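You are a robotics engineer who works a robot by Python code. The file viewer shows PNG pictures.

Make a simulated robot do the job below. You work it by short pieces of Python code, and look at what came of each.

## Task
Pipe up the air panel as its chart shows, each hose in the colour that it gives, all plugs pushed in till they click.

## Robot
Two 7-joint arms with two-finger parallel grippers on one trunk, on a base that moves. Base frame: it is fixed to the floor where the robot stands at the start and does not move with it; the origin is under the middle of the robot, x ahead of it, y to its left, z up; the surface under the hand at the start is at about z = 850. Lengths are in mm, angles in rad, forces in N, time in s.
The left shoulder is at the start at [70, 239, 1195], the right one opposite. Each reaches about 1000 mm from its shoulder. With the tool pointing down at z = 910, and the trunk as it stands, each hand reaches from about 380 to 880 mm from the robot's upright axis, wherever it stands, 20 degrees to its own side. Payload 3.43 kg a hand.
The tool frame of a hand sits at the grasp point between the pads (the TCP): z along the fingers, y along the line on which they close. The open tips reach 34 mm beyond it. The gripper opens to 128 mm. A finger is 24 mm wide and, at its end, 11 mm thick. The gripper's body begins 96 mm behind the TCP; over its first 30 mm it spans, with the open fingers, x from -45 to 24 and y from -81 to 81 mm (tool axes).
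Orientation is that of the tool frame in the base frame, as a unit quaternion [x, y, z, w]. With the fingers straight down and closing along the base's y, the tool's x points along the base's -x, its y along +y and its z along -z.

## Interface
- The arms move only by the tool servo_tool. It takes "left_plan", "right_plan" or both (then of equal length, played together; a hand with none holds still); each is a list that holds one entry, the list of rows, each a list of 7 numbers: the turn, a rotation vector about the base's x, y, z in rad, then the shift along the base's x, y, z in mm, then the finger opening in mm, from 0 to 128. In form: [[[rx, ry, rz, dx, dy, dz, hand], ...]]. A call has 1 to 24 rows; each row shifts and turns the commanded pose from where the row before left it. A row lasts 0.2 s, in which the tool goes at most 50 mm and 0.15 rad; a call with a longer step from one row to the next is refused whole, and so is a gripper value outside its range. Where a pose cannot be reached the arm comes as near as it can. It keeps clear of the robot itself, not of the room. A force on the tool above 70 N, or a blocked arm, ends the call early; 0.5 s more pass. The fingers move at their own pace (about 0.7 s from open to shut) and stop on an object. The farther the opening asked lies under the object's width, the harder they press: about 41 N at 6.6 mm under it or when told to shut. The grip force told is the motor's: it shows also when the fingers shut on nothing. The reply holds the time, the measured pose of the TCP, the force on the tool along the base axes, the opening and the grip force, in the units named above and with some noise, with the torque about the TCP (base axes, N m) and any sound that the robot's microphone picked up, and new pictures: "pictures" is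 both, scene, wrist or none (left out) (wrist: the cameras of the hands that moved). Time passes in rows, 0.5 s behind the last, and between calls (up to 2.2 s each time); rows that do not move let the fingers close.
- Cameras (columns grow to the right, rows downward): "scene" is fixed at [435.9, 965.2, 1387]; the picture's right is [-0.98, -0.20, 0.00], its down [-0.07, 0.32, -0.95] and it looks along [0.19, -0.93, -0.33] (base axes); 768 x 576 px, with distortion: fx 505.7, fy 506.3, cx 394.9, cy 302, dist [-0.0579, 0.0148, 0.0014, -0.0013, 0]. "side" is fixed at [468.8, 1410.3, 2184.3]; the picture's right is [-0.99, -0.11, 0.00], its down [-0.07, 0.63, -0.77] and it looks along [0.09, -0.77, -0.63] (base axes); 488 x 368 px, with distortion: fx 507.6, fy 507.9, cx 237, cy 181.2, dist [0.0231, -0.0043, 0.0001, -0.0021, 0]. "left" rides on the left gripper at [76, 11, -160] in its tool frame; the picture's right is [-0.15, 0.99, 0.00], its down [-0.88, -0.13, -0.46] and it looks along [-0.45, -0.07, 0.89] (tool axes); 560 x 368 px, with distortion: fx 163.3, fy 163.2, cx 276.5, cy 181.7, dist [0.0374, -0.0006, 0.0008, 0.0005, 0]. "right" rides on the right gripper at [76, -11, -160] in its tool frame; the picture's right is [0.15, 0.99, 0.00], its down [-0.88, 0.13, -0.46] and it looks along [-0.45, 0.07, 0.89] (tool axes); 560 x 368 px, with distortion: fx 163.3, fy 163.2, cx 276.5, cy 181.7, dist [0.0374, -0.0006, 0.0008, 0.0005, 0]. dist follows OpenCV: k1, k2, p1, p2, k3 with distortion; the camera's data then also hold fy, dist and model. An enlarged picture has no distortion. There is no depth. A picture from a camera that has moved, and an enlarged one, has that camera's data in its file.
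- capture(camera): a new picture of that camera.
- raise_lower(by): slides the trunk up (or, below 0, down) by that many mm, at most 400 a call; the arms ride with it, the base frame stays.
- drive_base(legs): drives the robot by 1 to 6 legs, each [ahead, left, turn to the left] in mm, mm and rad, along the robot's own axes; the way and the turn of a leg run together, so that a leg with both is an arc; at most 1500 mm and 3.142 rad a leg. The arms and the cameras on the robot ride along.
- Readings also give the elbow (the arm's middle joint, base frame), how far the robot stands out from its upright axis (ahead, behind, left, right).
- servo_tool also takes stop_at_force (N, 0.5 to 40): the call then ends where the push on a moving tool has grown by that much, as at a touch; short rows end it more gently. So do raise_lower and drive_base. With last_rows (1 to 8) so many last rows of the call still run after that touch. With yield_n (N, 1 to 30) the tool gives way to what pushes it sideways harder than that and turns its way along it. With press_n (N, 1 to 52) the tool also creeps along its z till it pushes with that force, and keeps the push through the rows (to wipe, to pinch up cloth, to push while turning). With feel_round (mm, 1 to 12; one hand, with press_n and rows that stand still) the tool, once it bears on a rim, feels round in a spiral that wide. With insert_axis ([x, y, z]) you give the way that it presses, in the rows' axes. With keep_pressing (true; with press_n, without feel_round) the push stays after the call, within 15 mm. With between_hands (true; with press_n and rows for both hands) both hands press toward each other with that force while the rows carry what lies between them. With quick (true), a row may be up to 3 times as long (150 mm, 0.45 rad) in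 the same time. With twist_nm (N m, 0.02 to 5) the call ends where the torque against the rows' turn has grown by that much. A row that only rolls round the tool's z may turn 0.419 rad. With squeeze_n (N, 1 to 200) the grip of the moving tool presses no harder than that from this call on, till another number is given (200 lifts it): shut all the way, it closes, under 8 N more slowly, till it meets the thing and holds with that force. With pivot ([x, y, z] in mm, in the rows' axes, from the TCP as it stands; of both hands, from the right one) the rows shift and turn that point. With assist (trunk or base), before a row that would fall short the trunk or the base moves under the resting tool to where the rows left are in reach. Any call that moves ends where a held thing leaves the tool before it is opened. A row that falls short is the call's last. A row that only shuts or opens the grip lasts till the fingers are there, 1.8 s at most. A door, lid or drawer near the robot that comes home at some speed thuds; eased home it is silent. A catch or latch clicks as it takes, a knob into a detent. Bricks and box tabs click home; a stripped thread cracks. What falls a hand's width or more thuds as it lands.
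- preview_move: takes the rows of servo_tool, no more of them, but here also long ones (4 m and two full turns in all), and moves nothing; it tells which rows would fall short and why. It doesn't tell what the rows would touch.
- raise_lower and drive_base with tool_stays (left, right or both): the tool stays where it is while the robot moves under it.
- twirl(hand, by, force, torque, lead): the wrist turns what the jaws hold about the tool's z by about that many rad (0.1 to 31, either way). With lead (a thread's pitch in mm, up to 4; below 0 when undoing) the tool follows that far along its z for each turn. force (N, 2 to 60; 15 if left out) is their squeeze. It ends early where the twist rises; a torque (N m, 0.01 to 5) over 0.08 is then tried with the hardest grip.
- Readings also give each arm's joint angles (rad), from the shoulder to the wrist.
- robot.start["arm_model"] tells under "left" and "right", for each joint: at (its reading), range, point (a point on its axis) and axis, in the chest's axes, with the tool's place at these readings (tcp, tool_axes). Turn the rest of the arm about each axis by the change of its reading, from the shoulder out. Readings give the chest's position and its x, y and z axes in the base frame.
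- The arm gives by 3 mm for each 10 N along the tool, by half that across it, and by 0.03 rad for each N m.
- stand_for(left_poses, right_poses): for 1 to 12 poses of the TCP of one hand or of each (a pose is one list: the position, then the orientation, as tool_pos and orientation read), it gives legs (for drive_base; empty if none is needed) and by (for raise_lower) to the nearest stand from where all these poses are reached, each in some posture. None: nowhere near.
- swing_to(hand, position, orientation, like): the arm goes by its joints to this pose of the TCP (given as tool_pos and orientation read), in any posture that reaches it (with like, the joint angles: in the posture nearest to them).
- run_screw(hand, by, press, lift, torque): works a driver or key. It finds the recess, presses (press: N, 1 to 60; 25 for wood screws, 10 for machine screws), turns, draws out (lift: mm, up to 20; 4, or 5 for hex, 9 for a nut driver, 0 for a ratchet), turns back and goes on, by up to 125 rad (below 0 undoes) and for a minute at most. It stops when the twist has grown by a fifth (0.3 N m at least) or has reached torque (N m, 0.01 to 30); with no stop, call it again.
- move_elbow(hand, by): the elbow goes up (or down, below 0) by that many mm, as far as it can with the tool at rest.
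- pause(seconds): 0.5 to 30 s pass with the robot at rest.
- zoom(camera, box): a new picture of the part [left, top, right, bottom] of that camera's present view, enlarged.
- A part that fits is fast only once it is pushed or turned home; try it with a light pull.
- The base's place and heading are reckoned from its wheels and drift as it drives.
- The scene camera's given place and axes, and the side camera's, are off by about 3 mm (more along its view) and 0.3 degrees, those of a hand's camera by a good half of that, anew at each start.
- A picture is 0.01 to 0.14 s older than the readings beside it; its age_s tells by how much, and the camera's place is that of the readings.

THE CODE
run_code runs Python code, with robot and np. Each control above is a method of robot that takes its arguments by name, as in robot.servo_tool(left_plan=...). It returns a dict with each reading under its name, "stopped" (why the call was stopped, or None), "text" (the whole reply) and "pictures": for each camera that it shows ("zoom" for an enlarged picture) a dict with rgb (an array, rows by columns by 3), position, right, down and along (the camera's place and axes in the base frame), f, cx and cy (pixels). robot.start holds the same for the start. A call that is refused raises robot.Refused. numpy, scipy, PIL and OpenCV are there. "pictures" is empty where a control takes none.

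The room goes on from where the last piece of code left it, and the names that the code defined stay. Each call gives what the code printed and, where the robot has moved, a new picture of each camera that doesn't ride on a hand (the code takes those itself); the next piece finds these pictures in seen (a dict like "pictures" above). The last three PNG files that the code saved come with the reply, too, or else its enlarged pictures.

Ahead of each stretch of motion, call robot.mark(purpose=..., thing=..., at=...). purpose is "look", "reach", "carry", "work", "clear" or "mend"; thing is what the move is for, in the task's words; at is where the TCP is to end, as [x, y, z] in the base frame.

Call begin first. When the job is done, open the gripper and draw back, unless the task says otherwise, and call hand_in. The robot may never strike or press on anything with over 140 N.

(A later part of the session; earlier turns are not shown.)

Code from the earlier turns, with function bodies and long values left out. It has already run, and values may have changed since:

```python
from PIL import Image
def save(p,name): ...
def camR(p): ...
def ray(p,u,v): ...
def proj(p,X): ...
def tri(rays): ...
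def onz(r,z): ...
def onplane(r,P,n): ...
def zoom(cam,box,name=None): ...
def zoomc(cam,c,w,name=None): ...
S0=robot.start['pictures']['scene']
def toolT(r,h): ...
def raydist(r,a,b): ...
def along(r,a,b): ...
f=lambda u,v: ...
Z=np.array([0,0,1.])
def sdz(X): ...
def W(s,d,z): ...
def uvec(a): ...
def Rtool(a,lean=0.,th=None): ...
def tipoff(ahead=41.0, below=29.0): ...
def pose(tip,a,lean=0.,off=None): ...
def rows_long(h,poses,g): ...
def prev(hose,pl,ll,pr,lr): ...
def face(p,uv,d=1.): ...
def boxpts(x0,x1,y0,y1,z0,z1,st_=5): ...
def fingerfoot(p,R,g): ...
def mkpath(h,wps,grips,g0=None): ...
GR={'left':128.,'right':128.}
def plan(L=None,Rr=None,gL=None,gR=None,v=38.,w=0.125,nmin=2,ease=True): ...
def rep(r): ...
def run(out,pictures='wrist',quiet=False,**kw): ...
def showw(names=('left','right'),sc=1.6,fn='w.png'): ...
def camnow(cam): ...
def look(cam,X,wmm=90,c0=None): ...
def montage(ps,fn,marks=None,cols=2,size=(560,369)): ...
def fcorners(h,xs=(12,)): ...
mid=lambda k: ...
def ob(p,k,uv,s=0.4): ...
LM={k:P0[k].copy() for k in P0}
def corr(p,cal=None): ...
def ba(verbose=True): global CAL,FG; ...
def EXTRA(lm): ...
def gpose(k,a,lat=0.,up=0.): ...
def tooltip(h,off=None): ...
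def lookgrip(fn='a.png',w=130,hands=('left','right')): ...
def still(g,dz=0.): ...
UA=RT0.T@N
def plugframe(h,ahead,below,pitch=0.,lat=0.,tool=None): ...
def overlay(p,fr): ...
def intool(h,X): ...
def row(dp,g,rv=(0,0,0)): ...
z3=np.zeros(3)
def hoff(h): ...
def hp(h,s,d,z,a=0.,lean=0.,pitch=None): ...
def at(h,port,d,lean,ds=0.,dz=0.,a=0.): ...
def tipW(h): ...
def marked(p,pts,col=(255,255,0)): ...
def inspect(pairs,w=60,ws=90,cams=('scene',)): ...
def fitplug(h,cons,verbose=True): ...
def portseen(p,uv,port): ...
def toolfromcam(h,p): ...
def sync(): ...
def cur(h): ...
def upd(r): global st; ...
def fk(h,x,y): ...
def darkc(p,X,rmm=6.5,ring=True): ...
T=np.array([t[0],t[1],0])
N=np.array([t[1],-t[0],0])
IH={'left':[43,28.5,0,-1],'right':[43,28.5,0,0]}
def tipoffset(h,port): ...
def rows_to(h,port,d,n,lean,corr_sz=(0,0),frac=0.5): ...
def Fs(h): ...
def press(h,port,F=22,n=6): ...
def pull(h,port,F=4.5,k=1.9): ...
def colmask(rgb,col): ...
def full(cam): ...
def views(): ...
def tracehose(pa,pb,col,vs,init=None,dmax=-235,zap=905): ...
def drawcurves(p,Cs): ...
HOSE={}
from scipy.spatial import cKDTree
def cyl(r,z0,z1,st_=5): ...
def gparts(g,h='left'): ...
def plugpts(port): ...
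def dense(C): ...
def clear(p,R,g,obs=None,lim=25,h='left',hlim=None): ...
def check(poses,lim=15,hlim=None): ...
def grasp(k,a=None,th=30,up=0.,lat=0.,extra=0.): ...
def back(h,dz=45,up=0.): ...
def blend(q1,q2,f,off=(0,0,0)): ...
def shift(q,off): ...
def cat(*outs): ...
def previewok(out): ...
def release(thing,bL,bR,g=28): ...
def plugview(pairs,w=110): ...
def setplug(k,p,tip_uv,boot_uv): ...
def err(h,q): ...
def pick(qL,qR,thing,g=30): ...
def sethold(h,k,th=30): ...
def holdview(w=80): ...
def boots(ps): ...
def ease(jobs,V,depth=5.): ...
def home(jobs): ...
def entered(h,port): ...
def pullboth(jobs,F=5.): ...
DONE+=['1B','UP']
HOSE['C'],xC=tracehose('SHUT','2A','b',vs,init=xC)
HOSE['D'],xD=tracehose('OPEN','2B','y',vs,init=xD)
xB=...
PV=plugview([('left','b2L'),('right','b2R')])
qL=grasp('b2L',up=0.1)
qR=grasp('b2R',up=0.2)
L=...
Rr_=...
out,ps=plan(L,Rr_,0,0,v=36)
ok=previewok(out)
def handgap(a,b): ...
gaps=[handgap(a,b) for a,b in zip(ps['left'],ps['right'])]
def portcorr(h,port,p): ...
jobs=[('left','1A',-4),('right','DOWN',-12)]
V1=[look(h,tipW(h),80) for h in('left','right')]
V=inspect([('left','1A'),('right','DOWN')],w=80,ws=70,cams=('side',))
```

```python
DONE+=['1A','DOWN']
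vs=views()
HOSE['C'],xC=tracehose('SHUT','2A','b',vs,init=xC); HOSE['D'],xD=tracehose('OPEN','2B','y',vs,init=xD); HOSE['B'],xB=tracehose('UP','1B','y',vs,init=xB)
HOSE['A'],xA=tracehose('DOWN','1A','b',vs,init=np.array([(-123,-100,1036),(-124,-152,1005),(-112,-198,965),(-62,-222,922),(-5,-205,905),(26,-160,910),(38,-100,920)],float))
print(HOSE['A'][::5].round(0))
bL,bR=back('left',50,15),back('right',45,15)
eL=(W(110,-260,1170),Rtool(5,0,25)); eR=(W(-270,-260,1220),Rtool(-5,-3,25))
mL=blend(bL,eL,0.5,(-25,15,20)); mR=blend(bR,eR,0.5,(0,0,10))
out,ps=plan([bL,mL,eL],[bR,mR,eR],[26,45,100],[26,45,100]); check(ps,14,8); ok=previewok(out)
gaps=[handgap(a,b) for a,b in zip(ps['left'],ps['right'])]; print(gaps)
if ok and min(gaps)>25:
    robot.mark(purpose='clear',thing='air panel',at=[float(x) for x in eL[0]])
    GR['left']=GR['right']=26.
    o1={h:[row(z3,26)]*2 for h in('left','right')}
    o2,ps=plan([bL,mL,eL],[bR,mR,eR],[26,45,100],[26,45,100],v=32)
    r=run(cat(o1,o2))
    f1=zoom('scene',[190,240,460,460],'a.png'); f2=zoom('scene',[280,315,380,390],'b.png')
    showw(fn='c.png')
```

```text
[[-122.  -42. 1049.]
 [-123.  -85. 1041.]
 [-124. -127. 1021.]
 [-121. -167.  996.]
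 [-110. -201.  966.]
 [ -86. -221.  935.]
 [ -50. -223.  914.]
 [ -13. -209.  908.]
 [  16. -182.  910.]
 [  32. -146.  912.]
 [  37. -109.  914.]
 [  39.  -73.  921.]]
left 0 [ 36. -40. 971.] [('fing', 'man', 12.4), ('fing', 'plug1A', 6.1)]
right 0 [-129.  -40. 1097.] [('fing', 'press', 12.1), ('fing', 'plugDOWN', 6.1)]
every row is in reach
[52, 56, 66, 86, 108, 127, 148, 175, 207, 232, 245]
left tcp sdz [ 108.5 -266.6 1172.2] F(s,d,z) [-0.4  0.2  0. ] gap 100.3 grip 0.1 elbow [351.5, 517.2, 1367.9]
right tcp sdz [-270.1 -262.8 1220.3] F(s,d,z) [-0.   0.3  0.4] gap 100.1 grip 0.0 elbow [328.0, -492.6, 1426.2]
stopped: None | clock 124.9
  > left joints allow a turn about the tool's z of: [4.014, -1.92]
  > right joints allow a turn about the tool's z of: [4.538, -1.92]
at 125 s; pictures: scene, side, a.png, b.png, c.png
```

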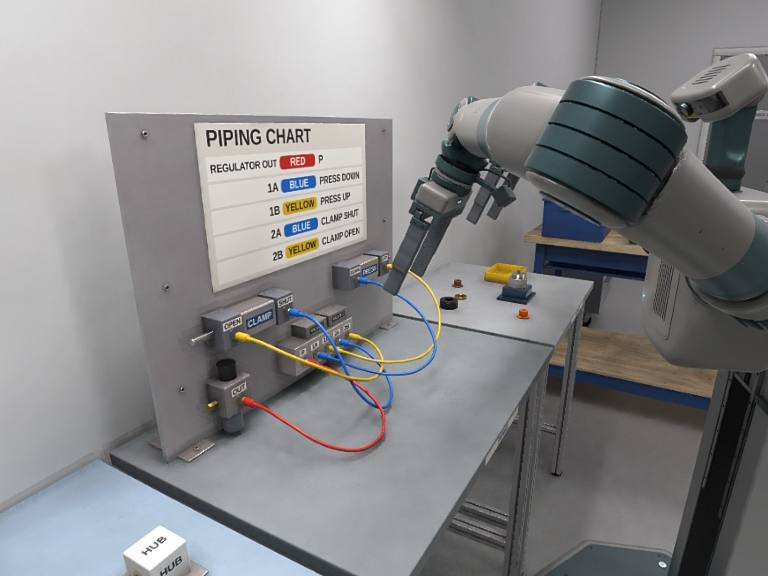

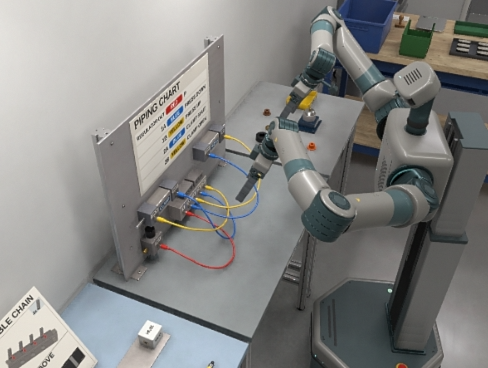

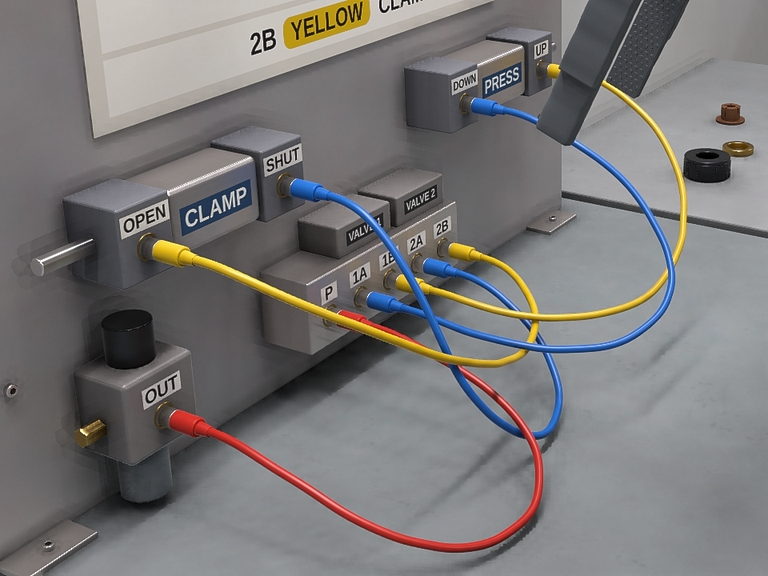

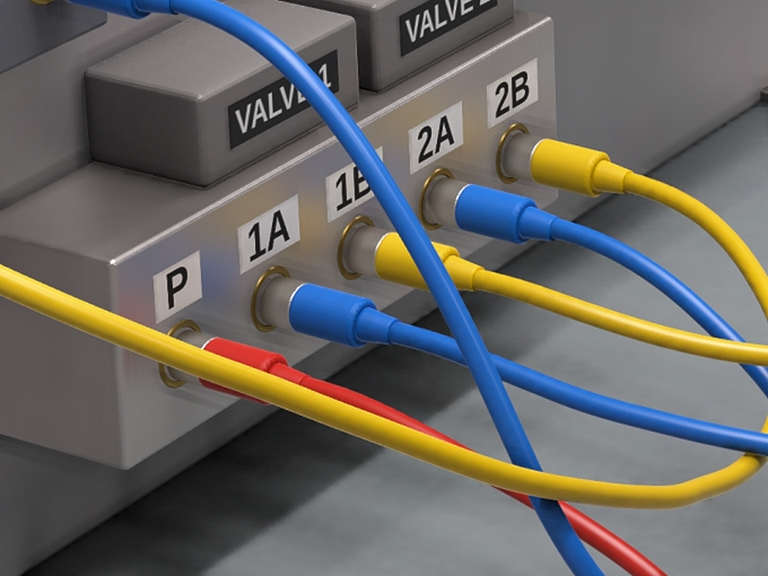

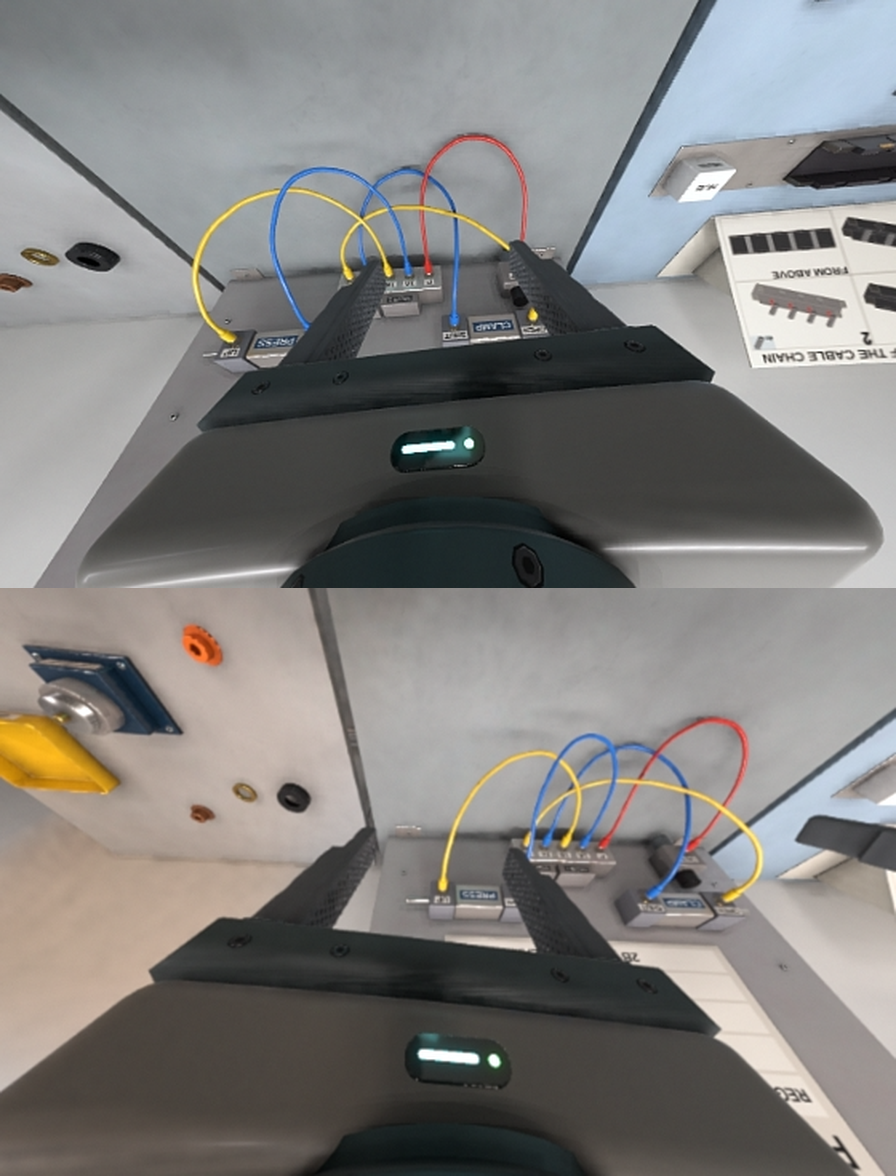

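```python
tiles=[]
for k in ['OUT','OPEN','SHUT','DOWN','UP','P','1A','1B','2A','2B']:
    p=zoomc('scene',proj(S0,LM[k]-N*15),48); p['cam']='scene'
    q=overlay(p,(LM[k]+N*10,N,Z,T)); tiles.append(np.array(Image.fromarray(q['rgb']).resize((384,288),Image.LANCZOS)))
tiles+=[np.zeros_like(tiles[0])]*2
Image.fromarray(np.vstack([np.hstack(tiles[i:i+4]) for i in (0,4,8)])).save('a.png')
```

```text
at 125 s; pictures: a.png
```

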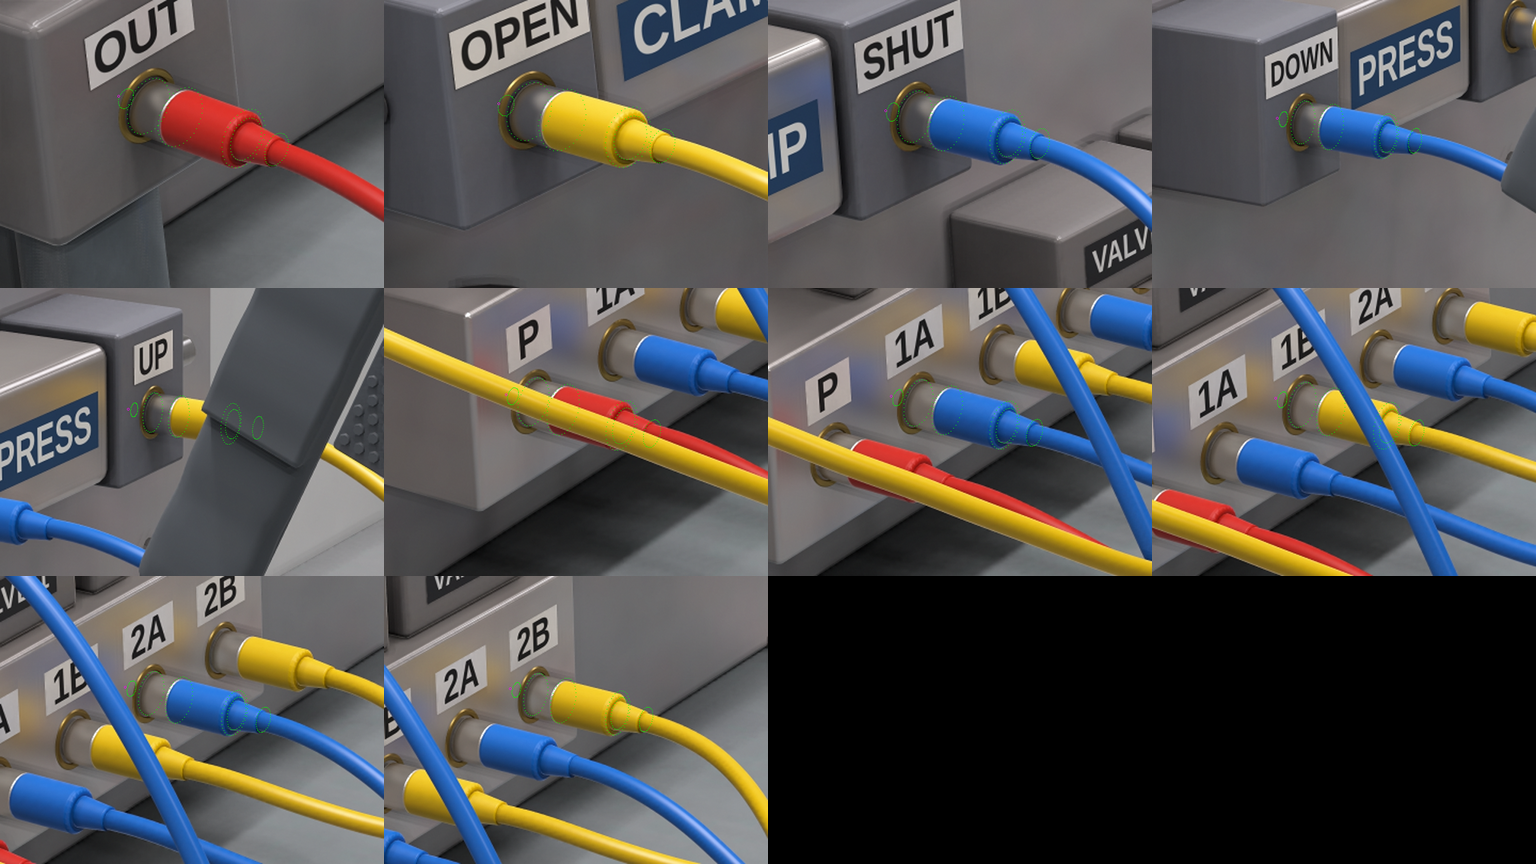

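Request:
hand_in()

```text
Handed in.
```

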